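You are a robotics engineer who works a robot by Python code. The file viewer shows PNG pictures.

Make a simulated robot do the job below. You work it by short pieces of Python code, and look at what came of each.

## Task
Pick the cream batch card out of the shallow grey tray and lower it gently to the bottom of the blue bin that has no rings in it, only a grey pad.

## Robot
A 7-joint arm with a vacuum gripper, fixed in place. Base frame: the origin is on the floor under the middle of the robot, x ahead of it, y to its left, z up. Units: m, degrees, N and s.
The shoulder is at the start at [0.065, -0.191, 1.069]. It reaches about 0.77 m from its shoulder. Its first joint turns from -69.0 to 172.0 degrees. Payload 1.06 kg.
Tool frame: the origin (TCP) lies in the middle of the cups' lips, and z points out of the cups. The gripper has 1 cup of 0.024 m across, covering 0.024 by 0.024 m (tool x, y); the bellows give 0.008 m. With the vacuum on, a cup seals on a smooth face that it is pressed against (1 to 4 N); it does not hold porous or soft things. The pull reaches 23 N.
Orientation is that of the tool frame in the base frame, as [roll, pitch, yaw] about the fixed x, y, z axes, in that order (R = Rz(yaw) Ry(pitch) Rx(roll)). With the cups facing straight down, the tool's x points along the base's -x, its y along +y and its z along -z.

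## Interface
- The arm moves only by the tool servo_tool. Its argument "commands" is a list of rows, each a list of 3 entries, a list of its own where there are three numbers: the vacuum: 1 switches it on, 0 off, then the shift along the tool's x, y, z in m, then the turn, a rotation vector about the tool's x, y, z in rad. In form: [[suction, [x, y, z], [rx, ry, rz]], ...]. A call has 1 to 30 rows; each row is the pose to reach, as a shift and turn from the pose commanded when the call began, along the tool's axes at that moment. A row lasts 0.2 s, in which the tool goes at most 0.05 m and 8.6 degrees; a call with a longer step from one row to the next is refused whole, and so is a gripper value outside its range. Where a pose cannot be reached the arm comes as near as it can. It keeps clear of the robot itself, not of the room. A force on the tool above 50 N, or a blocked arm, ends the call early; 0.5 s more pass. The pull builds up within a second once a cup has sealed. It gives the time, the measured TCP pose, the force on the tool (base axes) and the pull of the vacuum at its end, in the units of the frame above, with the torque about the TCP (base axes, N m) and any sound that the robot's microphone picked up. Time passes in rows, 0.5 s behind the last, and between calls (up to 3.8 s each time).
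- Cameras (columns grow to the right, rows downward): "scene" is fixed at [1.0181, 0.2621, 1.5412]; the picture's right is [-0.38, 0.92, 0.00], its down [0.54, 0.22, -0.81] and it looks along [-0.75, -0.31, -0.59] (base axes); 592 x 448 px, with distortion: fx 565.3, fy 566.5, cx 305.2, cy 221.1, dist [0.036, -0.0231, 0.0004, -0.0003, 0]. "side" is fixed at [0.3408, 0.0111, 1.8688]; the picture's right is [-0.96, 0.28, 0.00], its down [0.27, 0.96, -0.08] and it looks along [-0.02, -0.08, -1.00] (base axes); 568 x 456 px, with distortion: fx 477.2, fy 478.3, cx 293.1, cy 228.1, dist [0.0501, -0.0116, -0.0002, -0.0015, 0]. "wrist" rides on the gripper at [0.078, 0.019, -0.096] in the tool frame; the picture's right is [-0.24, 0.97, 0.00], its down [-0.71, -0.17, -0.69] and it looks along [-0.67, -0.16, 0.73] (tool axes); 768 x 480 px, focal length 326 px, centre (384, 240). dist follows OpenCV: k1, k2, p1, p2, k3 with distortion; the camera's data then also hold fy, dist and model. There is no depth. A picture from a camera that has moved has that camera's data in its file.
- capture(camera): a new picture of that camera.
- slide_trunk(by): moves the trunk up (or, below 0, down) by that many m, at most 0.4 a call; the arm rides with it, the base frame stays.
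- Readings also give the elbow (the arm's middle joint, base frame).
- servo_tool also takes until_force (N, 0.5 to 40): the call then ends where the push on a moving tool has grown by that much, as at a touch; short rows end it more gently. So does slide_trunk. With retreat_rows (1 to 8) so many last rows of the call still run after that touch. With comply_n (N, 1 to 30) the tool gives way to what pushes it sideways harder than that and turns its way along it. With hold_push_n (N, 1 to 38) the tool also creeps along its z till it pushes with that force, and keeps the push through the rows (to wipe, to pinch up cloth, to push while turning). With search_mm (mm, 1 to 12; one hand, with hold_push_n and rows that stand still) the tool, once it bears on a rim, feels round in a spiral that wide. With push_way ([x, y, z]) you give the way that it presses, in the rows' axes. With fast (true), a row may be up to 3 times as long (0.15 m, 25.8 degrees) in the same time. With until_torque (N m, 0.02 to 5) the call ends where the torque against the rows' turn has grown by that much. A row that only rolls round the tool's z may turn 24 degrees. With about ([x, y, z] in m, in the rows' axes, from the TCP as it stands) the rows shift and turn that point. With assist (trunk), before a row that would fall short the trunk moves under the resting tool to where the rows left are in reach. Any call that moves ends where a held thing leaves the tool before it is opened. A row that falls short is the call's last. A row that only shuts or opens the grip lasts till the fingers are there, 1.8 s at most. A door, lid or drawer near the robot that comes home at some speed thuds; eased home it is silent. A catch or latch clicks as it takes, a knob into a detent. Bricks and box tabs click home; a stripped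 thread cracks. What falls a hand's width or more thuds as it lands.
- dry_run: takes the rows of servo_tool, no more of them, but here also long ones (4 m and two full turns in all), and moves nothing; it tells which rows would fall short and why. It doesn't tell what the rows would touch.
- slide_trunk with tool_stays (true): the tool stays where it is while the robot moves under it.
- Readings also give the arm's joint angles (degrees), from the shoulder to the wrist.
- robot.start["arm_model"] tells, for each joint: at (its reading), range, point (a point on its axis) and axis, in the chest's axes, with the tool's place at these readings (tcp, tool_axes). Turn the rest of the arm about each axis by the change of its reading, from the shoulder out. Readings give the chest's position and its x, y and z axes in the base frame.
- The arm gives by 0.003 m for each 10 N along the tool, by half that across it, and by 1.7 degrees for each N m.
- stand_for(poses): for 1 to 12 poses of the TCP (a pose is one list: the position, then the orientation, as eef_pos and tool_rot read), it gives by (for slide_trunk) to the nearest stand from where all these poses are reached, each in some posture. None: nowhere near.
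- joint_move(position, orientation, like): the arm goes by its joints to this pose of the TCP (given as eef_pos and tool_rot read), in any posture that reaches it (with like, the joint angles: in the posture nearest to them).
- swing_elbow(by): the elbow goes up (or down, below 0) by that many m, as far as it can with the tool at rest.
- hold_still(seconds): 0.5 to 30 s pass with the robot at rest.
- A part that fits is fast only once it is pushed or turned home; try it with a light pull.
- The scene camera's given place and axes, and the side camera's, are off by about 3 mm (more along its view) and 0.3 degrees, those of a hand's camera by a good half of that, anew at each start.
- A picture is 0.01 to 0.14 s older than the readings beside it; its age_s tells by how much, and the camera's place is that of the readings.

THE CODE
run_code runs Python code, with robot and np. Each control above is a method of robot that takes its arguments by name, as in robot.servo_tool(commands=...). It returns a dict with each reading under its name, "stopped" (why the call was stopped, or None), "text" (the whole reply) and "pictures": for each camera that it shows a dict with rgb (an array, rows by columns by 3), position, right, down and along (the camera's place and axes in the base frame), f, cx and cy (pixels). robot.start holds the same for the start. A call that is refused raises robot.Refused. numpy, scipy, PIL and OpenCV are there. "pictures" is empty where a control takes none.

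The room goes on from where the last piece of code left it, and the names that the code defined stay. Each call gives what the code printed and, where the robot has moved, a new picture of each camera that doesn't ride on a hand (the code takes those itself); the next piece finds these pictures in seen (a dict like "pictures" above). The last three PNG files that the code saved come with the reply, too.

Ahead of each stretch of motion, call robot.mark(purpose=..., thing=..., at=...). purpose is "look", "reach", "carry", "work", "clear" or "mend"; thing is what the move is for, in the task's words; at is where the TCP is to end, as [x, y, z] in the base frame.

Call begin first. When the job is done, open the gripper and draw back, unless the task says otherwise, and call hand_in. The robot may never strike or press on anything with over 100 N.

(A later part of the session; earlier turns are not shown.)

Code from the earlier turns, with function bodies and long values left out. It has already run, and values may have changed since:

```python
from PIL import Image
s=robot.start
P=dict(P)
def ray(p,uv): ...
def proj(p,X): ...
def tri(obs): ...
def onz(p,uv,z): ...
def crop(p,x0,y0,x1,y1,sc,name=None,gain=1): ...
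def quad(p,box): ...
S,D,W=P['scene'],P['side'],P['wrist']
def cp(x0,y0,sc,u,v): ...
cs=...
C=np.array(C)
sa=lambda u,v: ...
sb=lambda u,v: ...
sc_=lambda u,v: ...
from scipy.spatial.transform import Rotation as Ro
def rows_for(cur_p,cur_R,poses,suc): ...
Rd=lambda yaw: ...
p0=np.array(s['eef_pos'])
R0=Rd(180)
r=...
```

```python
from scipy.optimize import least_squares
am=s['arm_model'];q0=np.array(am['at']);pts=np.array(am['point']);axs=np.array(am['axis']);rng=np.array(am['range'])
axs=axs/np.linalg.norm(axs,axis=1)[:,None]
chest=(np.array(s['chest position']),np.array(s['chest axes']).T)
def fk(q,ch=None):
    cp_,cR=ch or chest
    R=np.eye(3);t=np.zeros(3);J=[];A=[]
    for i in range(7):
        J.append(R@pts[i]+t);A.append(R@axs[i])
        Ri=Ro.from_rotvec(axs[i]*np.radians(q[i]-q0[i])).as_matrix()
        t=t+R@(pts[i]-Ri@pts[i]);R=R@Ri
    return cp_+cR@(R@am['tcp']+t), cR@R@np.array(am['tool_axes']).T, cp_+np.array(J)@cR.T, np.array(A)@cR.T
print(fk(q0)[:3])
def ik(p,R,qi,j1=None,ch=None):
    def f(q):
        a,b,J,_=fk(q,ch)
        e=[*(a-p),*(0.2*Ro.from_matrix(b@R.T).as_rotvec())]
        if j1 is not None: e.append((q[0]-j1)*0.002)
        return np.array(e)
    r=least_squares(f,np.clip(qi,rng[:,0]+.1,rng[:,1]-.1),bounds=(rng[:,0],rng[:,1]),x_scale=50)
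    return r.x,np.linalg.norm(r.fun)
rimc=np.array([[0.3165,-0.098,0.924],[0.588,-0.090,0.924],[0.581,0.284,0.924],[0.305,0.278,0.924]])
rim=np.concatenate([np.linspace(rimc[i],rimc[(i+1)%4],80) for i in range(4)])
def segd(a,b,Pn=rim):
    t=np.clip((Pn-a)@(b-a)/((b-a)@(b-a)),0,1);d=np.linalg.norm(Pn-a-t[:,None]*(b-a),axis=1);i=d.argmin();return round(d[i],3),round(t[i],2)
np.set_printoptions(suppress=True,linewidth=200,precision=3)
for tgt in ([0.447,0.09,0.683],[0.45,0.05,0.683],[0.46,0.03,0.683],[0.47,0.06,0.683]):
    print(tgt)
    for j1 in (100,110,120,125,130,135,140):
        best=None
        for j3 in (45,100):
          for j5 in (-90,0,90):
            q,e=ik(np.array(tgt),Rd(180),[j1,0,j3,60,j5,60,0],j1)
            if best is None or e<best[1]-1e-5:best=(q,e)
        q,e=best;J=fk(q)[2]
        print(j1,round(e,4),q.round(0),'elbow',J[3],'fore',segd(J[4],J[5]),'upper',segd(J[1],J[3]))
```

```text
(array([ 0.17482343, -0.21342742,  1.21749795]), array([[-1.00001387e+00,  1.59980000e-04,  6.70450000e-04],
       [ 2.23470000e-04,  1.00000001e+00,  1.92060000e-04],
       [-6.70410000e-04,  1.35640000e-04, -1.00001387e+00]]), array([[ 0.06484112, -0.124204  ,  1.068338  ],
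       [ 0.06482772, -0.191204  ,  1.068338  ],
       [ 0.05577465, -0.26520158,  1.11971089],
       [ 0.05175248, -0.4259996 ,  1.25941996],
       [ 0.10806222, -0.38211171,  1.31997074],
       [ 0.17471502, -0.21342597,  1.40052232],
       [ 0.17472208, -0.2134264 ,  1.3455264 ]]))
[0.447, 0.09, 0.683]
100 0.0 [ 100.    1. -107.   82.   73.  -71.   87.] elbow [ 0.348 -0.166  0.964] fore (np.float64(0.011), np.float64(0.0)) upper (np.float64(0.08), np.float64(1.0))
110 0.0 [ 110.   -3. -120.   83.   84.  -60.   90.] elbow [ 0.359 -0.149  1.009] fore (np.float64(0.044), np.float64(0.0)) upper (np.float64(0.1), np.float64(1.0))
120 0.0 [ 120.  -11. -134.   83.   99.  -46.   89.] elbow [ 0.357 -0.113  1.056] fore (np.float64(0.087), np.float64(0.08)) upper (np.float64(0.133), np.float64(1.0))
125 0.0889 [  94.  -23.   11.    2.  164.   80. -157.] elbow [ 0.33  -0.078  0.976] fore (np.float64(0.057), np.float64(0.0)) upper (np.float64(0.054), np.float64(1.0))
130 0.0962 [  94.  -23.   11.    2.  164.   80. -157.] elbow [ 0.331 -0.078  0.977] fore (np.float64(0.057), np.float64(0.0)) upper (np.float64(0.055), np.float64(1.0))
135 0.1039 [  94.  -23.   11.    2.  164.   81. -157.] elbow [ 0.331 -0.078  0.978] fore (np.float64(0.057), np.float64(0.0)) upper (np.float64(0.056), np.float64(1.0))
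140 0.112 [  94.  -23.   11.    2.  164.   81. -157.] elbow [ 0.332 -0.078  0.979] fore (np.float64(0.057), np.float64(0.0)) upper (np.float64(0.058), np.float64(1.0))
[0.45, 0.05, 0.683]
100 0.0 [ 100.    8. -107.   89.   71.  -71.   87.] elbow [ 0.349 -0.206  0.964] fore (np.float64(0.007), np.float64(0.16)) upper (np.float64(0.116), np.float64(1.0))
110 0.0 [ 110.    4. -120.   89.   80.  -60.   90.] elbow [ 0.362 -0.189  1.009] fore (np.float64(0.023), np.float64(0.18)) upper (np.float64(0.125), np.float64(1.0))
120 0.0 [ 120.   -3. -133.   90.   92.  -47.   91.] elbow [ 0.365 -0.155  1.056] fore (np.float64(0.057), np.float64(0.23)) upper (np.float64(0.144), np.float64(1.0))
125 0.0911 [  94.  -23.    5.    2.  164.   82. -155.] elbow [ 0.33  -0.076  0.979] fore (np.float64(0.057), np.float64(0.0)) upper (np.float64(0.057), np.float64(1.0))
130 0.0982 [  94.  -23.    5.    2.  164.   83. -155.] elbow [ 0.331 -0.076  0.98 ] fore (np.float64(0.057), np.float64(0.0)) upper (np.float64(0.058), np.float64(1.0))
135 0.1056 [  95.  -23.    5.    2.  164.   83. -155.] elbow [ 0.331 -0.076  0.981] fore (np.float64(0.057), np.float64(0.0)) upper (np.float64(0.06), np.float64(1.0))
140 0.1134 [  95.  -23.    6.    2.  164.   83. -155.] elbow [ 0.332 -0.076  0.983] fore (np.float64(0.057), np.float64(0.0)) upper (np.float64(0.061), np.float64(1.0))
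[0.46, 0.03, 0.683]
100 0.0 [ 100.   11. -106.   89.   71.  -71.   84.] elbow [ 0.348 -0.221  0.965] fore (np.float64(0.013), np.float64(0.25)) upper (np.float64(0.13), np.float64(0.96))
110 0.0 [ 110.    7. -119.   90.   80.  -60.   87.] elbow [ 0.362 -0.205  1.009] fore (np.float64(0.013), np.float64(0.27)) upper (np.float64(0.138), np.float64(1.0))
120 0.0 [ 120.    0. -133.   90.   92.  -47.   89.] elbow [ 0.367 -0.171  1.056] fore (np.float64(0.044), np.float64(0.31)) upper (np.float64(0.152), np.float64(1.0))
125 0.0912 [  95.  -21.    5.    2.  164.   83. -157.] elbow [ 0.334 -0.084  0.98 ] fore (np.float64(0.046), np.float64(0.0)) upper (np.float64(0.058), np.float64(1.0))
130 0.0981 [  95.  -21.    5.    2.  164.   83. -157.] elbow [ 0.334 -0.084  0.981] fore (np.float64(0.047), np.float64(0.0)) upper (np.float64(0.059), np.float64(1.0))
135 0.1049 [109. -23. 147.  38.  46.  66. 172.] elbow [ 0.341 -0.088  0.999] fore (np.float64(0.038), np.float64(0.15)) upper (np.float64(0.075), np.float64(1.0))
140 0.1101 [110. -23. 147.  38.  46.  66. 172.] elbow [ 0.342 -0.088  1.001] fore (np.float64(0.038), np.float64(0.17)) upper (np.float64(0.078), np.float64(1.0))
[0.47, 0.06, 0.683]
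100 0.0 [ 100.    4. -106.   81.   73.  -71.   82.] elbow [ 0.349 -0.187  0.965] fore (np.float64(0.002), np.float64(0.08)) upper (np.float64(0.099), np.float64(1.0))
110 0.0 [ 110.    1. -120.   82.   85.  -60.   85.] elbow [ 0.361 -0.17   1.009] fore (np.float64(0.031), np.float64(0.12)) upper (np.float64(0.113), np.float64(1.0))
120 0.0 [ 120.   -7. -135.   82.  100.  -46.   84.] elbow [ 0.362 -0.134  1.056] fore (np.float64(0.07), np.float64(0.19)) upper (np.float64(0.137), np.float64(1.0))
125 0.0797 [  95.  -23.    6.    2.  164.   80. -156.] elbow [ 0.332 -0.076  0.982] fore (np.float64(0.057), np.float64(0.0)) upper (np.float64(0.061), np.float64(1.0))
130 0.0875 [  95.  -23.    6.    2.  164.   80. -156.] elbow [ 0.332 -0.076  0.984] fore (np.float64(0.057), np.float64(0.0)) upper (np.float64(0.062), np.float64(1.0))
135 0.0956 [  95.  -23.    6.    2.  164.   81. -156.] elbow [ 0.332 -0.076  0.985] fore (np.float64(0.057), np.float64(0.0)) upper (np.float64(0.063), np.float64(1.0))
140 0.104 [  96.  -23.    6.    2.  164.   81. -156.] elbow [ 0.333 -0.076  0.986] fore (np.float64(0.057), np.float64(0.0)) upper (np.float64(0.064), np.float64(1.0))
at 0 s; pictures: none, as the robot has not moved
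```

```python
def ik(p,R,qi,fix=None,ch=None):
    def f(q):
        a,b,J,_=fk(q,ch)
        e=[*(a-p),*(0.2*Ro.from_matrix(b@R.T).as_rotvec())]
        if fix is not None: e.append((q[fix[0]]-fix[1])*0.002)
        return np.array(e)
    r=least_squares(f,np.clip(qi,rng[:,0]+.1,rng[:,1]-.1),bounds=(rng[:,0],rng[:,1]),x_scale=50)
    return r.x,np.linalg.norm(r.fun)
def segd(a,b,Pn=rim):
    t=np.clip((Pn-a)@(b-a)/((b-a)@(b-a)),0,1);d=np.linalg.norm(Pn-a-t[:,None]*(b-a),axis=1);i=d.argmin();return round(float(d[i]),3),round(float(t[i]),2)
for tgt in ([0.447,0.09,0.683],[0.455,0.12,0.683],[0.46,0.14,0.683],[0.455,0.12,0.8],[0.455,0.12,0.98],[0.43,-0.1,0.98],[0.427,-0.321,0.98],[0.427,-0.321,0.8],[0.427,-0.321,0.679]):
    print(tgt)
    for j3 in (-90,-105,-120,-130,-140,-146):
        q,e=ik(np.array(tgt),Rd(180),[120,0,j3,80,-80,50,-90],(2,j3))
        J=fk(q)[2]
        print('  ',round(e,4),q.round(0),'elbow',J[3],'fore',segd(J[3],J[5]),'upper',segd(J[1],J[3]))
```

```text
[0.447, 0.09, 0.683]
   0.0 [  94.   -1.  -90.   56. -111.   77. -121.] elbow [ 0.338 -0.157  0.941] fore (0.001, 0.24) upper (0.062, 1.0)
   0.0 [ 101.   -2. -105.   55.  -97.   69. -119.] elbow [ 0.349 -0.151  0.971] fore (0.021, 0.26) upper (0.071, 1.0)
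   0.0 [ 108.   -5. -120.   55.  -82.   60. -119.] elbow [ 0.355 -0.138  1.   ] fore (0.044, 0.28) upper (0.087, 1.0)
   0.0 [ 113.   -8. -130.   56.  -71.   55. -120.] elbow [ 0.357 -0.127  1.019] fore (0.06, 0.3) upper (0.1, 1.0)
   0.0 [ 117.  -11. -140.   57.  -59.   49. -123.] elbow [ 0.356 -0.114  1.037] fore (0.075, 0.33) upper (0.114, 1.0)
   0.0 [ 119.  -14. -146.   58.  -51.   46. -125.] elbow [ 0.354 -0.105  1.047] fore (0.084, 0.34) upper (0.123, 1.0)
[0.455, 0.12, 0.683]
   0.0 [  94.   -8.  -90.   45. -110.   76. -124.] elbow [ 0.332 -0.119  0.945] fore (0.013, 0.11) upper (0.031, 1.0)
   0.0 [ 100.   -9. -105.   44.  -95.   69. -123.] elbow [ 0.34  -0.114  0.968] fore (0.034, 0.13) upper (0.048, 1.0)
   0.0 [ 106.  -12. -120.   45.  -79.   62. -123.] elbow [ 0.345 -0.105  0.991] fore (0.055, 0.16) upper (0.068, 1.0)
   0.0 [ 110.  -14. -130.   45.  -68.   58. -124.] elbow [ 0.346 -0.097  1.006] fore (0.069, 0.18) upper (0.082, 1.0)
   0.0 [ 113.  -16. -140.   47.  -56.   53. -126.] elbow [ 0.346 -0.088  1.021] fore (0.081, 0.31) upper (0.097, 1.0)
   0.0 [ 115.  -18. -146.   48.  -48.   50. -128.] elbow [ 0.344 -0.081  1.029] fore (0.084, 0.35) upper (0.106, 1.0)
[0.46, 0.14, 0.683]
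   0.0 [  94.  -14.  -90.   36. -109.   75. -127.] elbow [ 0.325 -0.091  0.949] fore (0.026, 0.01) upper (0.026, 1.0)
   0.0 [  99.  -15. -105.   36.  -93.   69. -126.] elbow [ 0.331 -0.087  0.967] fore (0.043, 0.08) upper (0.044, 1.0)
   0.0 [ 104.  -17. -120.   36.  -77.   64. -127.] elbow [ 0.334 -0.081  0.984] fore (0.057, 0.14) upper (0.062, 1.0)
   0.0 [ 107.  -18. -130.   37.  -66.   60. -128.] elbow [ 0.335 -0.076  0.995] fore (0.064, 0.19) upper (0.073, 1.0)
   0.0 [ 110.  -20. -140.   38.  -54.   56. -129.] elbow [ 0.335 -0.069  1.006] fore (0.071, 0.24) upper (0.085, 1.0)
   0.0 [ 112.  -22. -146.   39.  -47.   54. -131.] elbow [ 0.335 -0.065  1.013] fore (0.074, 0.27) upper (0.092, 1.0)
[0.455, 0.12, 0.8]
   0.0 [ 108.   -4.  -90.   59. -100.   85. -117.] elbow [ 0.358 -0.141  1.012] fore (0.082, 0.21) upper (0.099, 1.0)
   0.0 [ 116.   -5. -105.   59.  -84.   76. -116.] elbow [ 0.362 -0.136  1.047] fore (0.11, 0.26) upper (0.13, 1.0)
   0.0 [ 124.   -8. -120.   60.  -68.   67. -118.] elbow [ 0.36  -0.125  1.082] fore (0.136, 0.33) upper (0.16, 0.86)
   0.0 [ 129.  -11. -130.   61.  -57.   61. -121.] elbow [ 0.355 -0.113  1.104] fore (0.142, 1.0) upper (0.177, 0.82)
   0.0 [ 134.  -14. -140.   63.  -44.   55. -126.] elbow [ 0.348 -0.098  1.125] fore (0.142, 1.0) upper (0.193, 0.78)
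   0.0 [ 137.  -17. -146.   64.  -35.   52. -129.] elbow [ 0.341 -0.088  1.137] fore (0.142, 1.0) upper (0.202, 0.75)
[0.455, 0.12, 0.98]
   0.0 [ 131.   -4.  -90.   58.  -79.   96. -117.] elbow [ 0.357 -0.141  1.131] fore (0.211, 0.07) upper (0.202, 0.75)
   0.0 [ 139.   -5. -105.   59.  -64.   87. -119.] elbow [ 0.347 -0.139  1.166] fore (0.241, 0.17) upper (0.226, 0.67)
   0.0 [ 147.   -7. -120.   61.  -48.   79. -124.] elbow [ 0.331 -0.13   1.199] fore (0.268, 0.29) upper (0.248, 0.59)
   0.0 [ 153.   -9. -130.   63.  -37.   73. -129.] elbow [ 0.317 -0.12   1.22 ] fore (0.272, 1.0) upper (0.26, 0.53)
   0.0 [ 159.  -13. -140.   66.  -24.   69. -135.] elbow [ 0.3   -0.105  1.239] fore (0.272, 1.0) upper (0.27, 0.46)
   0.0 [ 162.  -16. -146.   68.  -16.   66. -139.] elbow [ 0.288 -0.094  1.249] fore (0.272, 1.0) upper (0.276, 0.43)
[0.43, -0.1, 0.98]
   0.0 [ 131.   38.  -90.   96.  -79.   97. -121.] elbow [ 0.315 -0.353  1.125] fore (0.237, 0.88) upper (0.275, 0.43)
   0.0 [ 142.   37. -105.   97.  -71.   88. -123.] elbow [ 0.304 -0.35   1.165] fore (0.239, 1.0) upper (0.287, 0.34)
   0.0 [ 153.   34. -120.   97.  -63.   79. -127.] elbow [ 0.291 -0.34   1.205] fore (0.239, 1.0) upper (0.295, 0.25)
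   0.0 [ 160.   31. -130.   98.  -56.   72. -131.] elbow [ 0.28  -0.328  1.232] fore (0.239, 1.0) upper (0.299, 0.19)
   0.0 [ 166.   27. -140.   99.  -49.   66. -136.] elbow [ 0.269 -0.31   1.259] fore (0.239, 1.0) upper (0.302, 0.14)
   0.0 [ 170.   23. -146.  100.  -43.   62. -140.] elbow [ 0.261 -0.296  1.274] fore (0.239, 1.0) upper (0.303, 0.11)
[0.427, -0.321, 0.98]
   0.0 [ 132.   69.  -90.   94.  -84.  102. -155.] elbow [ 0.194 -0.463  1.1  ] fore (0.329, 1.0) upper (0.305, 0.03)
   0.0 [ 144.   69. -105.   94.  -80.   98. -156.] elbow [ 0.189 -0.463  1.119] fore (0.329, 1.0) upper (0.305, 0.0)
   0.0 [ 155.   67. -120.   94.  -76.   93. -157.] elbow [ 0.185 -0.46   1.14 ] fore (0.329, 1.0) upper (0.305, 0.0)
   0.0 [ 162.   66. -130.   94.  -73.   90. -158.] elbow [ 0.182 -0.457  1.155] fore (0.329, 1.0) upper (0.305, 0.0)
   0.0 [ 169.   63. -140.   94.  -70.   86. -159.] elbow [ 0.179 -0.452  1.173] fore (0.329, 1.0) upper (0.305, 0.0)
   0.0077 [ 170.   61. -143.   94.  -68.   85. -160.] elbow [ 0.182 -0.447  1.179] fore (0.327, 1.0) upper (0.305, 0.0)
[0.427, -0.321, 0.8]
   0.0 [ 106.   70.  -90.   94.  -95.   79. -155.] elbow [ 0.193 -0.464  1.04 ] fore (0.234, 1.0) upper (0.303, 0.12)
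   0.0 [ 118.   69. -105.   94.  -91.   74. -155.] elbow [ 0.198 -0.463  1.059] fore (0.234, 1.0) upper (0.303, 0.1)
   0.0 [ 129.   67. -120.   94.  -87.   69. -155.] elbow [ 0.204 -0.46   1.079] fore (0.234, 1.0) upper (0.303, 0.09)
   0.0 [ 136.   66. -130.   94.  -84.   66. -155.] elbow [ 0.209 -0.457  1.095] fore (0.234, 1.0) upper (0.304, 0.08)
   0.0 [ 143.   63. -140.   94.  -80.   61. -156.] elbow [ 0.215 -0.451  1.112] fore (0.234, 1.0) upper (0.304, 0.08)
   0.0 [ 146.   61. -146.   95.  -77.   59. -156.] elbow [ 0.219 -0.446  1.123] fore (0.234, 1.0) upper (0.304, 0.08)
[0.427, -0.321, 0.679]
   0.0 [  90.   62.  -90.   83. -100.   64. -157.] elbow [ 0.211 -0.445  0.99 ] fore (0.234, 1.0) upper (0.294, 0.27)
   0.0 [ 101.   62. -105.   82.  -95.   59. -157.] elbow [ 0.223 -0.443  1.01 ] fore (0.234, 1.0) upper (0.294, 0.27)
   0.0 [ 111.   59. -120.   82.  -89.   53. -156.] elbow [ 0.236 -0.438  1.03 ] fore (0.234, 1.0) upper (0.293, 0.28)
   0.0 [ 117.   57. -130.   82.  -85.   49. -157.] elbow [ 0.246 -0.433  1.044] fore (0.234, 1.0) upper (0.292, 0.29)
   0.0 [ 122.   54. -140.   83.  -79.   44. -157.] elbow [ 0.257 -0.425  1.059] fore (0.234, 1.0) upper (0.291, 0.3)
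   0.0 [ 125.   52. -146.   83.  -75.   41. -158.] elbow [ 0.264 -0.419  1.068] fore (0.234, 1.0) upper (0.289, 0.32)
at 0 s; pictures: none, as the robot has not moved
```

```python
botc=np.array([[0.338,-0.072,0.683],[0.562,-0.067,0.683],[0.553,0.257,0.683],[0.331,0.251,0.683]])
bot=np.concatenate([np.linspace(botc[i],botc[(i+1)%4],80) for i in range(4)])
walls=np.concatenate([rim*(1-t)+bot*t for t in np.linspace(0,1,25)])
def geo(q,ch=None):
    p,R,J,A=fk(q,ch)
    Wp=J[4]+A[4]*((J[5]-J[4])@A[4])
    cam=p+R@np.array([0.09,0.022,-0.108])
    return dict(elbow=J[3],W=Wp,fore=segd(J[3],Wp,walls),upper=segd(J[1],J[3],walls)[0],hand=segd(J[5],p,walls)[0],cam=round(float(np.linalg.norm(walls-cam,axis=1).min()),3))
for tgt in ([0.447,0.06,0.683],[0.447,0.09,0.683],[0.43,0.09,0.683],[0.447,0.12,0.683],[0.47,0.12,0.683],[0.47,0.15,0.683]):
    print(tgt)
    for wr in ([-80,50,-90],[100,-50,90]):
      for j3 in (-120,-130,-140,-146):
        q,e=ik(np.array(tgt),Rd(180),[120,0,j3,80,*wr],(2,j3))
        print('  ',round(e,4),q.round(0),geo(q))
```

```text
d': 0.111, 'cam': 0.033}
[0.447, 0.09, 0.683]
   0.0 [ 108.   -5. -120.   55.  -82.   60. -119.] {'elbow': array([ 0.355, -0.138,  1.   ]), 'W': array([0.499, 0.061, 0.866]), 'fore': (0.039, 0.33), 'upper': 0.087, 'hand': 0.111, 'cam': 0.034}
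   0.0 [ 113.   -8. -130.   56.  -71.   55. -120.] {'elbow': array([ 0.357, -0.127,  1.019]), 'W': array([0.498, 0.06 , 0.866]), 'fore': (0.053, 0.36), 'upper': 0.1, 'hand': 0.111, 'cam': 0.034}
   0.0 [ 117.  -11. -140.   57.  -59.   49. -123.] {'elbow': array([ 0.356, -0.114,  1.037]), 'W': array([0.497, 0.058, 0.866]), 'fore': (0.067, 0.39), 'upper': 0.114, 'hand': 0.111, 'cam': 0.034}
   0.0 [ 119.  -14. -146.   58.  -51.   46. -125.] {'elbow': array([ 0.354, -0.105,  1.047]), 'W': array([0.495, 0.056, 0.866]), 'fore': (0.075, 0.41), 'upper': 0.123, 'hand': 0.111, 'cam': 0.034}
   0.0 [ 110.   -3. -120.   83.   84.  -60.   90.] {'elbow': array([ 0.359, -0.149,  1.008]), 'W': array([0.388, 0.09 , 0.866]), 'fore': (0.045, 0.32), 'upper': 0.099, 'hand': 0.111, 'cam': 0.034}
   0.0 [ 117.   -8. -130.   83.   94.  -50.   90.] {'elbow': array([ 0.36 , -0.126,  1.042]), 'W': array([0.388, 0.09 , 0.866]), 'fore': (0.064, 0.6), 'upper': 0.122, 'hand': 0.111, 'cam': 0.034}
   0.0 [ 124.  -15. -140.   82.  107.  -41.   87.] {'elbow': array([ 0.352, -0.093,  1.072]), 'W': array([0.388, 0.093, 0.866]), 'fore': (0.064, 0.65), 'upper': 0.148, 'hand': 0.111, 'cam': 0.034}
   0.0 [ 127.  -21. -146.   81.  118.  -35.   83.] {'elbow': array([ 0.342, -0.07 ,  1.086]), 'W': array([0.388, 0.097, 0.866]), 'fore': (0.062, 0.67), 'upper': 0.16, 'hand': 0.111, 'cam': 0.034}
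[0.43, 0.09, 0.683]
   0.0 [ 109.   -4. -120.   60.  -84.   60. -115.] {'elbow': array([ 0.357, -0.143,  1.003]), 'W': array([0.484, 0.065, 0.866]), 'fore': (0.04, 0.33), 'upper': 0.092, 'hand': 0.095, 'cam': 0.017}
   0.0 [ 114.   -7. -130.   60.  -73.   54. -116.] {'elbow': array([ 0.358, -0.13 ,  1.024]), 'W': array([0.483, 0.064, 0.866]), 'fore': (0.056, 0.36), 'upper': 0.106, 'hand': 0.095, 'cam': 0.017}
   0.0 [ 118.  -11. -140.   61.  -61.   47. -119.] {'elbow': array([ 0.357, -0.115,  1.044]), 'W': array([0.482, 0.062, 0.866]), 'fore': (0.071, 0.4), 'upper': 0.121, 'hand': 0.095, 'cam': 0.017}
   0.0 [ 121.  -14. -146.   62.  -53.   44. -121.] {'elbow': array([ 0.355, -0.104,  1.055]), 'W': array([0.481, 0.059, 0.866]), 'fore': (0.079, 0.42), 'upper': 0.131, 'hand': 0.095, 'cam': 0.017}
   0.0 [ 110.   -2. -120.   87.   81.  -60.   94.] {'elbow': array([ 0.36 , -0.155,  1.008]), 'W': array([0.371, 0.086, 0.866]), 'fore': (0.042, 0.33), 'upper': 0.102, 'hand': 0.095, 'cam': 0.017}
   0.0 [ 117.   -7. -130.   87.   91.  -50.   95.] {'elbow': array([ 0.361, -0.131,  1.044]), 'W': array([0.371, 0.085, 0.866]), 'fore': (0.054, 0.98), 'upper': 0.125, 'hand': 0.095, 'cam': 0.017}
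   0.0 [ 125.  -15. -140.   87.  103.  -39.   93.] {'elbow': array([ 0.352, -0.096,  1.077]), 'W': array([0.371, 0.087, 0.866]), 'fore': (0.053, 0.7), 'upper': 0.152, 'hand': 0.095, 'cam': 0.017}
   0.0 [ 129.  -21. -146.   86.  114.  -33.   89.] {'elbow': array([ 0.341, -0.07 ,  1.093]), 'W': array([0.371, 0.091, 0.866]), 'fore': (0.051, 0.72), 'upper': 0.166, 'hand': 0.095, 'cam': 0.017}
[0.447, 0.12, 0.683]
   0.0 [ 106.  -11. -120.   47.  -80.   62. -121.] {'elbow': array([ 0.347, -0.109,  0.993]), 'W': array([0.498, 0.09 , 0.866]), 'fore': (0.052, 0.21), 'upper': 0.07, 'hand': 0.11, 'cam': 0.035}
   0.0 [ 110.  -13. -130.   48.  -69.   57. -122.] {'elbow': array([ 0.348, -0.1  ,  1.009]), 'W': array([0.497, 0.089, 0.866]), 'fore': (0.066, 0.24), 'upper': 0.085, 'hand': 0.11, 'cam': 0.035}
   0.0 [ 114.  -16. -140.   49.  -57.   52. -124.] {'elbow': array([ 0.347, -0.089,  1.025]), 'W': array([0.496, 0.087, 0.866]), 'fore': (0.079, 0.27), 'upper': 0.101, 'hand': 0.11, 'cam': 0.035}
   0.0 [ 116.  -18. -146.   50.  -49.   49. -126.] {'elbow': array([ 0.345, -0.082,  1.034]), 'W': array([0.495, 0.085, 0.866]), 'fore': (0.083, 1.0), 'upper': 0.111, 'hand': 0.11, 'cam': 0.035}
   0.0 [ 109.   -9. -120.   76.   87.  -60.   88.] {'elbow': array([ 0.352, -0.119,  1.005]), 'W': array([0.388, 0.122, 0.866]), 'fore': (0.057, 0.47), 'upper': 0.084, 'hand': 0.11, 'cam': 0.035}
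   0.0 [ 116.  -14. -130.   76.   98.  -51.   88.] {'elbow': array([ 0.351, -0.097,  1.037]), 'W': array([0.388, 0.122, 0.866]), 'fore': (0.061, 0.57), 'upper': 0.113, 'hand': 0.11, 'cam': 0.035}
   0.0 [ 122.  -21. -140.   75.  113.  -43.   84.] {'elbow': array([ 0.341, -0.067,  1.063]), 'W': array([0.388, 0.126, 0.866]), 'fore': (0.061, 0.63), 'upper': 0.14, 'hand': 0.11, 'cam': 0.035}
   0.0057 [ 124.  -23. -144.   75.  118.  -39.   82.] {'elbow': array([ 0.337, -0.058,  1.072]), 'W': array([0.387, 0.124, 0.865]), 'fore': (0.059, 0.65), 'upper': 0.148, 'hand': 0.11, 'cam': 0.034}
[0.47, 0.12, 0.683]
   0.0 [ 105.  -13. -120.   39.  -77.   63. -128.] {'elbow': array([ 0.341, -0.098,  0.987]), 'W': array([0.517, 0.084, 0.866]), 'fore': (0.051, 0.17), 'upper': 0.063, 'hand': 0.087, 'cam': 0.057}
   0.0 [ 108.  -15. -130.   39.  -66.   59. -129.] {'elbow': array([ 0.343, -0.092,  0.999]), 'W': array([0.516, 0.083, 0.866]), 'fore': (0.062, 1.0), 'upper': 0.075, 'hand': 0.087, 'cam': 0.057}
   0.0 [ 111.  -17. -140.   41.  -54.   55. -131.] {'elbow': array([ 0.343, -0.085,  1.011]), 'W': array([0.515, 0.081, 0.866]), 'fore': (0.063, 1.0), 'upper': 0.088, 'hand': 0.087, 'cam': 0.057}
   0.0 [ 113.  -19. -146.   42.  -47.   53. -132.] {'elbow': array([ 0.342, -0.079,  1.019]), 'W': array([0.514, 0.08 , 0.866]), 'fore': (0.064, 1.0), 'upper': 0.096, 'hand': 0.087, 'cam': 0.057}
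   0.0 [ 108.  -11. -120.   68.   91.  -60.   82.] {'elbow': array([ 0.349, -0.108,  1.003]), 'W': array([0.411, 0.128, 0.866]), 'fore': (0.063, 0.18), 'upper': 0.08, 'hand': 0.087, 'cam': 0.057}
   0.0 [ 114.  -16. -130.   68.  103.  -53.   81.] {'elbow': array([ 0.347, -0.088,  1.03 ]), 'W': array([0.411, 0.13 , 0.866]), 'fore': (0.07, 0.47), 'upper': 0.106, 'hand': 0.087, 'cam': 0.057}
   0.0 [ 120.  -22. -140.   66.  117.  -46.   76.] {'elbow': array([ 0.339, -0.063,  1.051]), 'W': array([0.412, 0.134, 0.866]), 'fore': (0.072, 0.53), 'upper': 0.129, 'hand': 0.087, 'cam': 0.057}
   0.0066 [ 122.  -23. -143.   68.  121.  -42.   76.] {'elbow': array([ 0.337, -0.058,  1.06 ]), 'W': array([0.411, 0.13 , 0.866]), 'fore': (0.071, 0.56), 'upper': 0.136, 'hand': 0.087, 'cam': 0.056}
[0.47, 0.15, 0.683]
   0.0 [ 102.  -21. -120.   27.  -75.   65. -132.] {'elbow': array([ 0.323, -0.062,  0.976]), 'W': array([0.514, 0.11 , 0.866]), 'fore': (0.049, 0.08), 'upper': 0.052, 'hand': 0.086, 'cam': 0.058}
   0.0 [ 104.  -22. -130.   27.  -64.   63. -132.] {'elbow': array([ 0.324, -0.059,  0.983]), 'W': array([0.514, 0.11 , 0.866]), 'fore': (0.055, 0.11), 'upper': 0.059, 'hand': 0.086, 'cam': 0.058}
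   0.0002 [ 107.  -23. -140.   29.  -53.   60. -133.] {'elbow': array([ 0.325, -0.056,  0.991]), 'W': array([0.513, 0.109, 0.866]), 'fore': (0.062, 0.13), 'upper': 0.068, 'hand': 0.086, 'cam': 0.058}
   0.0034 [ 109.  -23. -145.   33.  -46.   57. -134.] {'elbow': array([ 0.329, -0.058,  1.001]), 'W': array([0.512, 0.105, 0.866]), 'fore': (0.066, 1.0), 'upper': 0.078, 'hand': 0.087, 'cam': 0.057}
   0.0 [ 106.  -18. -120.   58.   94.  -62.   78.] {'elbow': array([ 0.335, -0.074,  0.996]), 'W': array([0.412, 0.162, 0.866]), 'fore': (0.055, 0.33), 'upper': 0.074, 'hand': 0.086, 'cam': 0.058}
   0.0 [ 112.  -22. -130.   58.  106.  -55.   77.] {'elbow': array([ 0.332, -0.058,  1.018]), 'W': array([0.412, 0.164, 0.866]), 'fore': (0.061, 0.42), 'upper': 0.095, 'hand': 0.086, 'cam': 0.058}
   0.0104 [ 116.  -23. -136.   62.  113.  -48.   78.] {'elbow': array([ 0.334, -0.055,  1.037]), 'W': array([0.408, 0.154, 0.866]), 'fore': (0.065, 0.5), 'upper': 0.114, 'hand': 0.088, 'cam': 0.055}
   0.0192 [ 118.  -23. -139.   65.  114.  -45.   79.] {'elbow': array([ 0.335, -0.056,  1.045]), 'W': array([0.405, 0.146, 0.865]), 'fore': (0.065, 0.53), 'upper': 0.123, 'hand': 0.089, 'cam': 0.053}
at 0 s; pictures: none, as the robot has not moved
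```

```python
for z in (0.76,0.95):
  for j3 in (-135,):
    qt,e=ik(np.array([0.427,-0.321,z]),Rd(135),[120,60,j3,80,-80,50,-110],(2,j3));print(z,qt,e)
    pt=np.array([0.427,-0.321,z])
    for t in np.linspace(0,1,11):
        q=q0*(1-t)+qt*t;p,R,J,A=fk(q);g=geo(q)
        print(round(t,1),p,'off',segd(p0,pt,p[None])[0],'z',R[:,2],'elb',g['elbow'],g['fore'],g['hand'])
for z in (0.76,):
    print(robot.dry_run(commands=rows_for(p0,R0,[([0.427,-0.321,z],Rd(135))],0))['text'])
for ps in ([[0.44,0.11,0.683,180,0,135]],[[0.44,0.09,0.683,180,0,135]],[[0.427,-0.321,0.679,180,0,135]],[[0.44,0.11,0.98,180,0,135]],[[0.44,-0.1,0.98,180,0,135]]):
    print(ps,robot.stand_for(poses=ps)['text'])
```

```text
0.76 [ 132.97    62.084 -135.      91.483  -83.03    57.843 -110.31 ] 2.079675218515427e-11
0.0 [ 0.175 -0.213  1.217] off 0.002 z [ 0.001  0.    -1.   ] elb [ 0.052 -0.426  1.259] (0.503, 0.69) 0.346
0.1 [ 0.214 -0.251  1.202] off 0.04 z [ 0.06   0.176 -0.983] elb [ 0.037 -0.449  1.225] (0.506, 0.68) 0.333
0.2 [ 0.253 -0.289  1.173] off 0.075 z [ 0.118  0.317 -0.941] elb [ 0.032 -0.468  1.187] (0.501, 0.68) 0.32
0.3 [ 0.291 -0.319  1.131] off 0.097 z [ 0.157  0.421 -0.893] elb [ 0.037 -0.482  1.149] (0.488, 0.69) 0.304
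0.4 [ 0.329 -0.334  1.077] off 0.103 z [ 0.168  0.488 -0.857] elb [ 0.053 -0.491  1.114] (0.466, 0.74) 0.281
0.5 [ 0.364 -0.332  1.017] off 0.093 z [ 0.152  0.519 -0.842] elb [ 0.077 -0.494  1.085] (0.435, 0.8) 0.253
0.6 [ 0.392 -0.317  0.955] off 0.072 z [ 0.112  0.51  -0.853] elb [ 0.106 -0.491  1.065] (0.398, 1.0) 0.223
0.7 [ 0.411 -0.297  0.895] off 0.051 z [ 0.062  0.457 -0.887] elb [ 0.139 -0.485  1.055] (0.354, 1.0) 0.204
0.8 [ 0.421 -0.285  0.84 ] off 0.04 z [ 0.018  0.354 -0.935] elb [ 0.171 -0.475  1.056] (0.316, 1.0) 0.197
0.9 [ 0.425 -0.29   0.793] off 0.028 z [-0.007  0.199 -0.98 ] elb [ 0.2   -0.462  1.067] (0.289, 1.0) 0.208
1.0 [ 0.427 -0.321  0.76 ] off 0.0 z [ 0.  0. -1.] elb [ 0.224 -0.448  1.088] (0.281, 1.0) 0.226
0.95 [ 162.079   65.529 -135.      95.809  -73.855   84.367 -112.347] 4.035946504060079e-11
0.0 [ 0.175 -0.213  1.217] off 0.002 z [ 0.001  0.    -1.   ] elb [ 0.052 -0.426  1.259] (0.503, 0.69) 0.346
0.1 [ 0.198 -0.253  1.208] off 0.032 z [ 0.061  0.149 -0.987] elb [ 0.028 -0.448  1.225] (0.512, 0.65) 0.344
0.2 [ 0.221 -0.29   1.188] off 0.059 z [ 0.113  0.283 -0.952] elb [ 0.018 -0.467  1.186] (0.514, 0.61) 0.34
0.3 [ 0.248 -0.318  1.158] off 0.074 z [ 0.142  0.395 -0.908] elb [ 0.022 -0.481  1.147] (0.505, 0.59) 0.329
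0.4 [ 0.279 -0.331  1.123] off 0.074 z [ 0.142  0.475 -0.868] elb [ 0.038 -0.49   1.114] (0.488, 0.61) 0.309
0.5 [ 0.313 -0.329  1.085] off 0.058 z [ 0.117  0.518 -0.847] elb [ 0.064 -0.493  1.09 ] (0.463, 0.65) 0.282
0.6 [ 0.345 -0.316  1.05 ] off 0.032 z [ 0.075  0.517 -0.853] elb [ 0.095 -0.493  1.078] (0.435, 0.71) 0.252
0.7 [ 0.374 -0.299  1.017] off 0.008 z [ 0.031  0.465 -0.885] elb [ 0.127 -0.488  1.08 ] (0.407, 0.86) 0.222
0.8 [ 0.397 -0.288  0.987] off 0.019 z [-0.001  0.359 -0.933] elb [ 0.154 -0.48   1.094] (0.376, 1.0) 0.202
0.9 [ 0.414 -0.293  0.964] off 0.022 z [-0.011  0.2   -0.98 ] elb [ 0.174 -0.469  1.119] (0.355, 1.0) 0.202
1.0 [ 0.427 -0.321  0.95 ] off 0.0 z [ 0.  0. -1.] elb [ 0.183 -0.457  1.152] (0.351, 1.0) 0.228
every row is in reach
[[0.44, 0.11, 0.683, 180, 0, 135]] by: -0.2
[[0.44, 0.09, 0.683, 180, 0, 135]] by: -0.1
[[0.427, -0.321, 0.679, 180, 0, 135]] by: 0.0
[[0.44, 0.11, 0.98, 180, 0, 135]] by: 0.0
[[0.44, -0.1, 0.98, 180, 0, 135]] by: 0.0
at 0 s; pictures: scene, side
```

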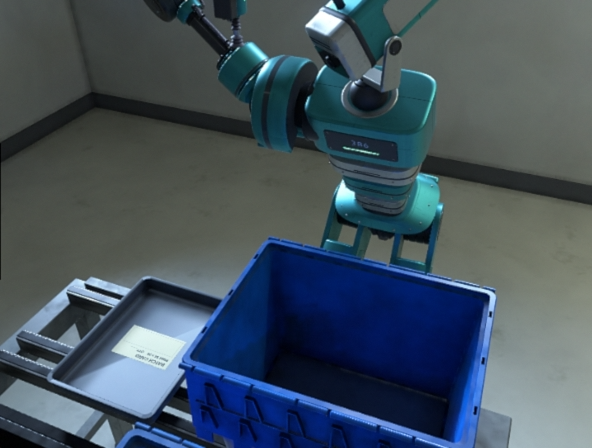

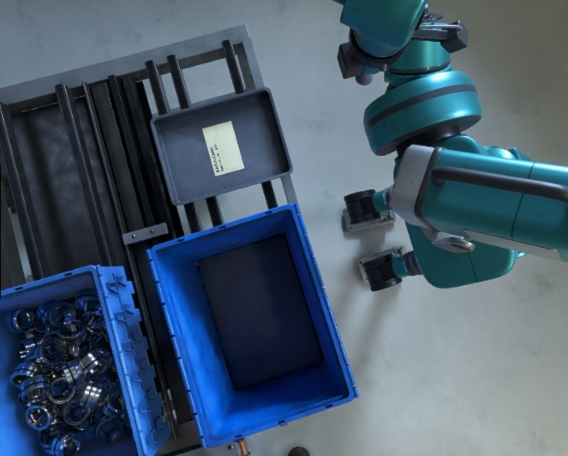

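```python
def show(r): print(r['text'], '\nstopped:',r['stopped'])
robot.mark(purpose='reach',thing='cream batch card',at=[0.427,-0.321,0.679])
r=robot.joint_move(position=[0.427,-0.321,0.76],orientation=[180,0,135],like=[133,62,-135,91.5,-83,58,-110])
show(r)
w2=robot.capture(camera='wrist')['pictures']['wrist']
Image.fromarray(w2['rgb']).save('wrist.png')
print([proj(w2,c) for c in C])
```

```text
clock: 4.8
eef_pos: [0.4278, -0.3209, 0.7596]
tool_rot: [179.9, 0.1, 135.1]
force: [0.2, -0.1, 0.6]
torque: [-0.04, 0.0, 0.01]
pull: 0.0
joint angles: [130.2, 63.5, -130.1, 91.7, -85.3, 60.0, -109.9]
elbow: [0.2203, -0.4519, 1.0831]
trunk travel left (down, up): [-0.364, 0.128]
chest position: [0.0475, 0.0003, 1.0769]
chest axes: [[0.8773, 0.0, -0.4799], [0.0, 1.0, 0.0], [0.4799, 0.0, 0.8773]] 
stopped: None
[array([280.204, 182.173]), array([385.131, -40.278]), array([519.647,  65.732]), array([384.266, 230.85 ])]
at 5 s; pictures: scene, side, wrist.png
```

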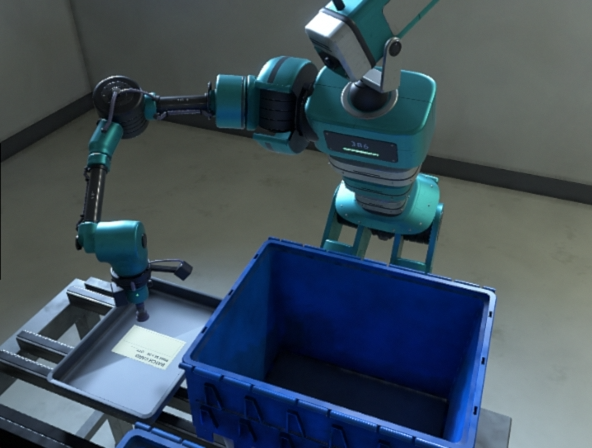

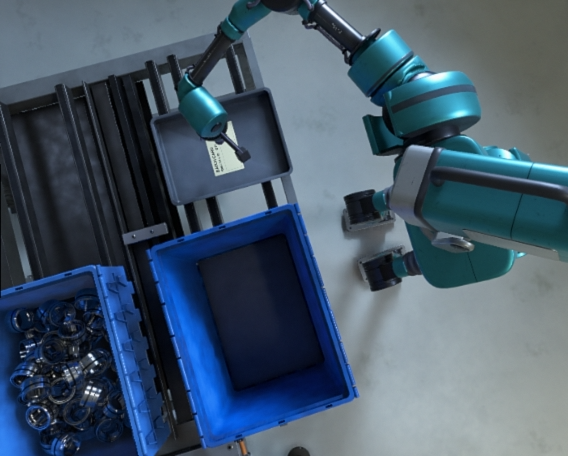

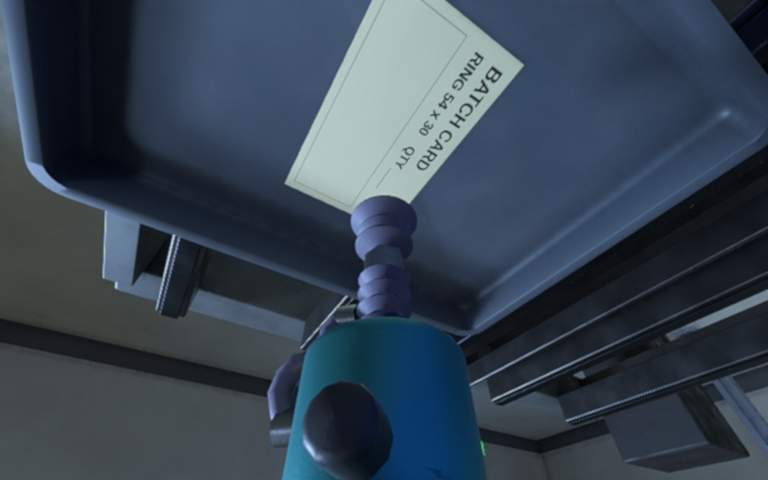

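```python
for i,uv in ((0,(284.5,183)),(2,(524,65))):
    a,b,c=cs[i]
    print(tri([(S,a),(D,b),(W,c),(w2,uv)]),tri([(W,c),(w2,uv)]),onz(w2,uv,0.679),onz(w2,uv,0.676))
for z in (0.679,0.676):
    a,b=onz(w2,(284.5,183),z),onz(w2,(524,65),z);print((a+b)/2,np.linalg.norm(a-b),np.linalg.norm(C[0]-C[2]))
pc=np.array([0.427,-0.321,0.76]);R1=Rd(135)
print(robot.dry_run(commands=rows_for(pc,R1,[([0.428,-0.321,0.679],R1),([0.43,-0.3,0.9],R1),([0.435,-0.2,0.98],R1),([0.44,0.05,0.98],R1),([0.44,0.1,0.9],R1),([0.44,0.1,0.68],R1)],0))['text'])
crop(seen['scene'],50,50,260,380,3,'a.png',1.5)
crop(seen['side'],150,0,420,190,4,'b.png',1.5)
```

```text
(array([ 0.39 , -0.385,  0.678]), [0.0049, 0.0045, 0.0002, 0.0019]) (array([ 0.391, -0.387,  0.675]), [0.0003, 0.0003]) [ 0.391 -0.384  0.679] [ 0.391 -0.386  0.676]
(array([ 0.466, -0.258,  0.681]), [0.0038, 0.0038, 0.0006, 0.0012]) (array([ 0.466, -0.258,  0.682]), [0.0008, 0.0008]) [ 0.468 -0.257  0.679] [ 0.47  -0.257  0.676]
[ 0.43  -0.32   0.679] 0.14821797137855838 0.1487309272441663
[ 0.43  -0.322  0.676] 0.15075739978595812 0.1487309272441663
every row is in reach
at 5 s; pictures: scene, side, a.png, b.png
```

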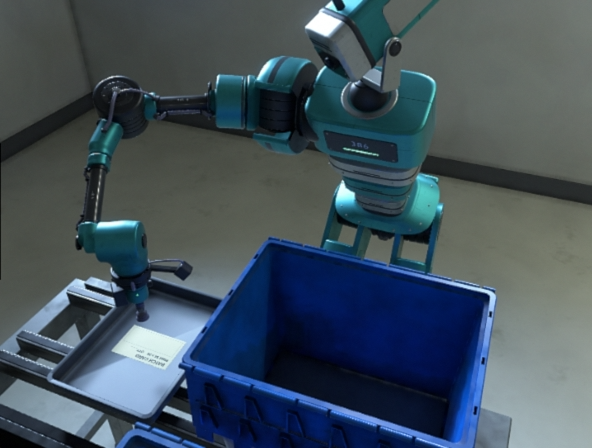

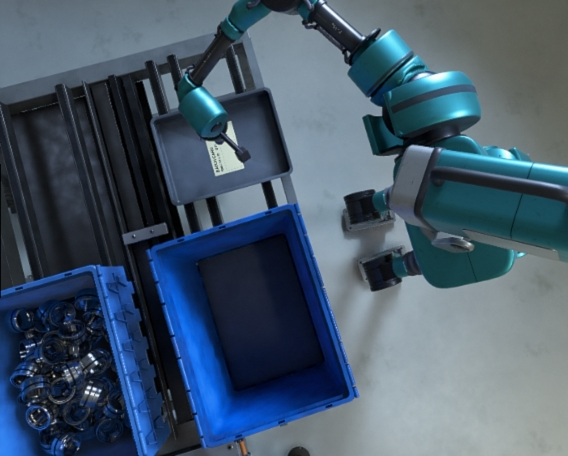

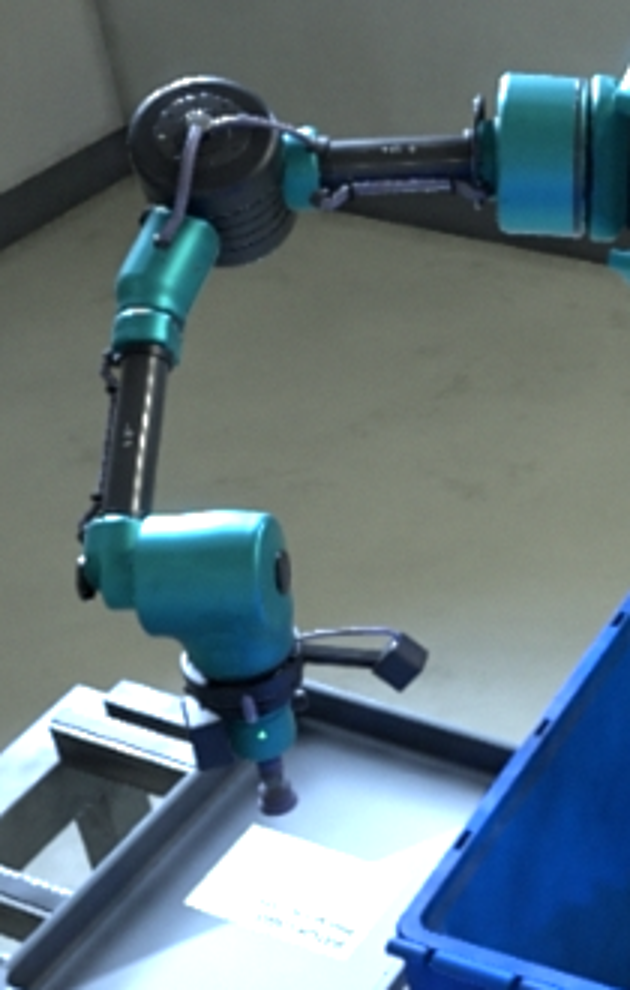

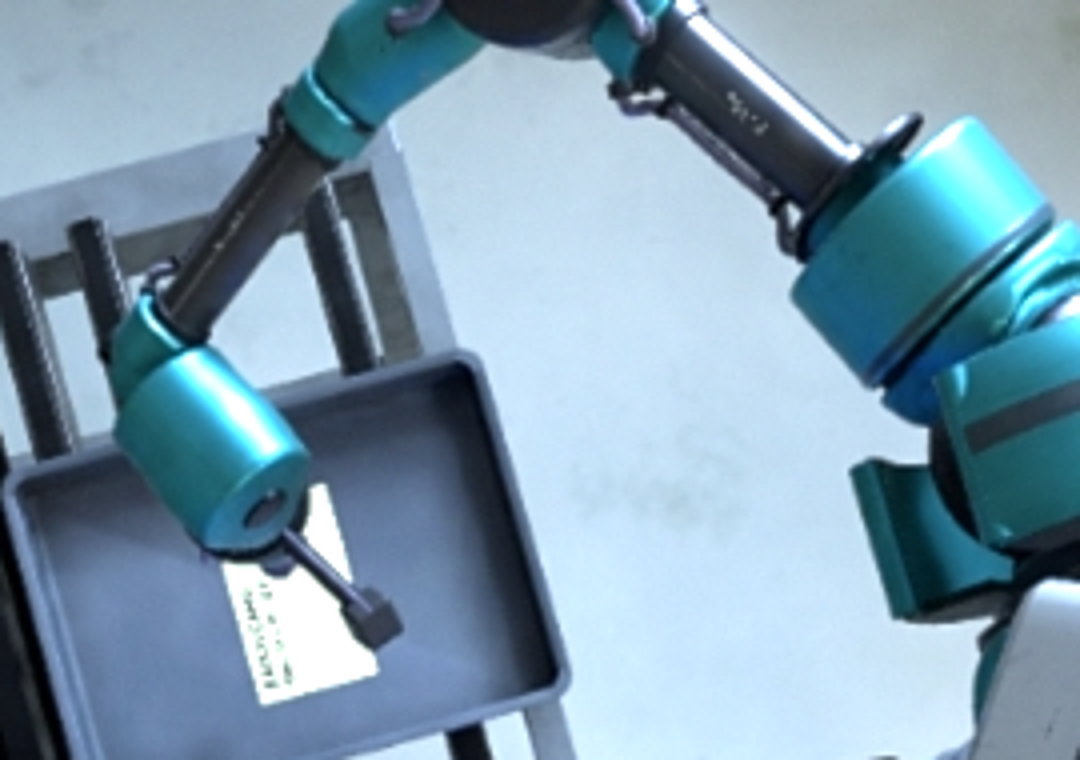

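```python
robot.mark(purpose='reach',thing='cream batch card',at=[0.428,-0.321,0.678])
r=robot.servo_tool(commands=rows_for(pc,R1,[([0.4275,-0.321,0.738],R1),([0.428,-0.321,0.709],R1),([0.428,-0.321,0.691],R1)],0))
pc=np.array([0.428,-0.321,0.691]);show(r)
if r['stopped'] is None:
    zs=np.arange(0.688,0.6685,-0.0025)
    r=robot.servo_tool(commands=rows_for(pc,R1,[([0.428,-0.321,z],R1) for z in zs],1),until_force=2.5)
    show(r)
w3=robot.capture(camera='wrist');print(w3['text'])
Image.fromarray(w3['pictures']['wrist']['rgb']).save('wrist.png')
```

```text
clock: 5.7
eef_pos: [0.4297, -0.3233, 0.69]
tool_rot: [180.0, 0.0, 135.1]
force: [0.5, -0.2, -0.5]
torque: [0.01, 0.01, 0.01]
pull: 0.0
joint angles: [114.0, 59.4, -123.1, 83.0, -87.7, 53.0, -111.5]
elbow: [0.2384, -0.4382, 1.0414]
joints allow a turn about the tool's z of: [280.0, -60.0]
trunk travel left (down, up): [-0.364, 0.128]
chest position: [0.0467, -0.0017, 1.0779]
chest axes: [[0.8783, 0.0, -0.4781], [0.0, 1.0, 0.0001], [0.4781, -0.0001, 0.8783]] 
stopped: None
clock: 7.2
eef_pos: [0.4278, -0.3207, 0.6827]
tool_rot: [180.0, 0.0, 135.1]
force: [-0.5, 0.7, 0.6]
torque: [0.03, -0.01, 0.0]
pull: 8.2
joint angles: [112.8, 58.9, -123.0, 82.3, -87.8, 52.0, -111.5]
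elbow: [0.2392, -0.4343, 1.0365]
joints allow a turn about the tool's z of: [280.0, -60.0]
trunk travel left (down, up): [-0.364, 0.128]
chest position: [0.0467, -0.0016, 1.0779]
chest axes: [[0.8783, 0.0, -0.4781], [0.0, 1.0, 0.0], [0.4781, 0.0, 0.8783]]
stopped in row 5: the force on the tool changed by as much as was asked; the commanded pose now lies on the row's line, as far along as the tool got 
stopped: stopped in row 5: the force on the tool changed by as much as was asked; the commanded pose now lies on the row's line, as far along as the tool got
taken
at 7 s; pictures: scene, side, wrist.png
```

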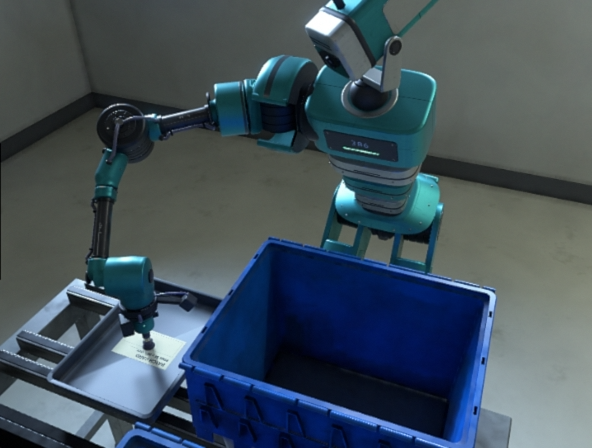

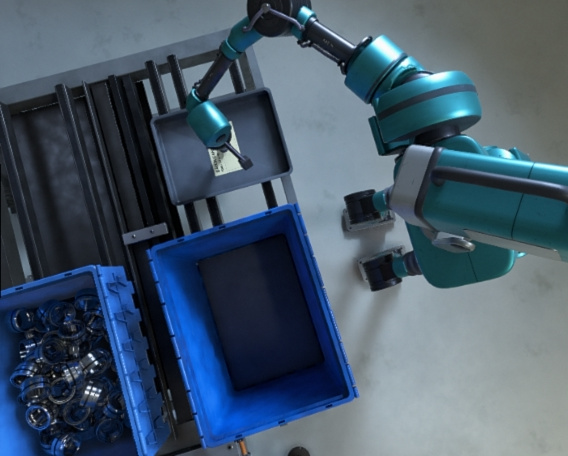

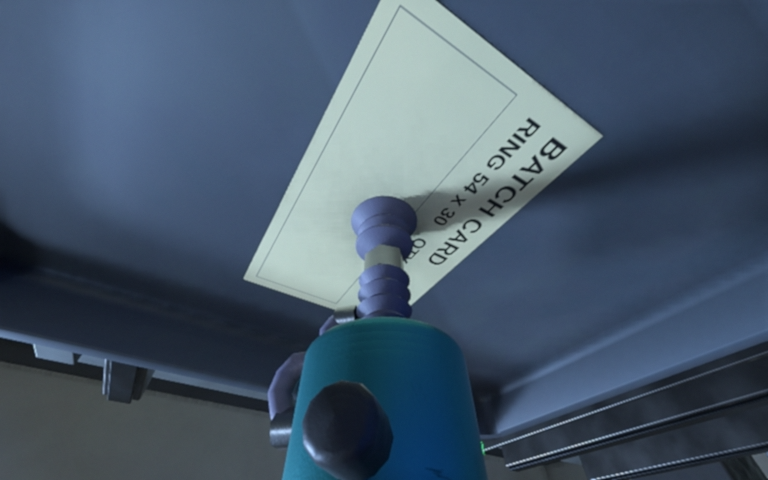

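```python
from scipy.interpolate import CubicSpline, PchipInterpolator
def path(wps,vmax=0.044,up=(0.006,0.016,0.028,0.038),down=(0.034,0.022,0.01)):
    wps=np.array(wps,float);t=np.r_[0,np.cumsum(np.linalg.norm(np.diff(wps,axis=0),axis=1))]
    X=PchipInterpolator(t,wps)(np.linspace(0,t[-1],2000))
    L=np.r_[0,np.cumsum(np.linalg.norm(np.diff(X,axis=0),axis=1))]
    n=max(0,int(np.ceil((L[-1]-sum(up)-sum(down))/vmax)))
    st=np.array([*up,*[vmax]*n,*down]);st*=L[-1]/st.sum()
    return np.array([[np.interp(l,L,X[:,k]) for k in range(3)] for l in np.cumsum(st)])
pc=np.array([0.428,-0.321,0.6826])
X=path([pc,[0.428,-0.319,0.79],[0.43,-0.29,0.91],[0.432,-0.21,0.975],[0.435,-0.09,0.995],[0.438,0.02,0.98],[0.44,0.085,0.925],[0.44,0.10,0.85]])
print(len(X));print(X)
rows=rows_for(pc,R1,[(x,R1) for x in X],1)
d=robot.dry_run(commands=rows);print(d['text'])
if 'every row' in d['text']:
    robot.mark(purpose='carry',thing='cream batch card',at=[0.44,0.10,0.687])
    r=robot.servo_tool(commands=rows);show(r);pc=X[-1]
    w4=robot.capture(camera='wrist')['pictures']['wrist']
    Image.fromarray(w4['rgb']).save('wrist.png')
```

```text
21
[[ 0.428 -0.321  0.688]
 [ 0.428 -0.321  0.704]
 [ 0.428 -0.321  0.73 ]
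 [ 0.428 -0.32   0.767]
 [ 0.428 -0.318  0.809]
 [ 0.429 -0.311  0.85 ]
 [ 0.43  -0.298  0.89 ]
 [ 0.43  -0.279  0.927]
 [ 0.431 -0.248  0.955]
 [ 0.432 -0.211  0.975]
 [ 0.433 -0.17   0.985]
 [ 0.434 -0.129  0.992]
 [ 0.435 -0.087  0.995]
 [ 0.436 -0.045  0.992]
 [ 0.437 -0.004  0.986]
 [ 0.439  0.036  0.973]
 [ 0.44   0.069  0.948]
 [ 0.44   0.09   0.912]
 [ 0.44   0.097  0.88 ]
 [ 0.44   0.1    0.86 ]
 [ 0.44   0.1    0.85 ]]
every row is in reach
clock: 11.7
eef_pos: [0.4391, 0.0995, 0.8502]
tool_rot: [180.0, 0.0, 135.1]
force: [-0.7, 0.2, 0.3]
torque: [0.01, -0.02, -0.01]
pull: 7.6
joint angles: [128.0, -0.9, -112.1, 70.4, -73.1, 72.7, -68.1]
elbow: [0.3633, -0.1574, 1.105]
joints allow a turn about the tool's z of: [250.0, -100.0]
trunk travel left (down, up): [-0.364, 0.128]
chest position: [0.0468, -0.0016, 1.0777]
chest axes: [[0.8781, 0.0, -0.4784], [0.0, 1.0, 0.0], [0.4784, 0.0, 0.8781]] 
stopped: None
at 12 s; pictures: scene, side, wrist.png
```

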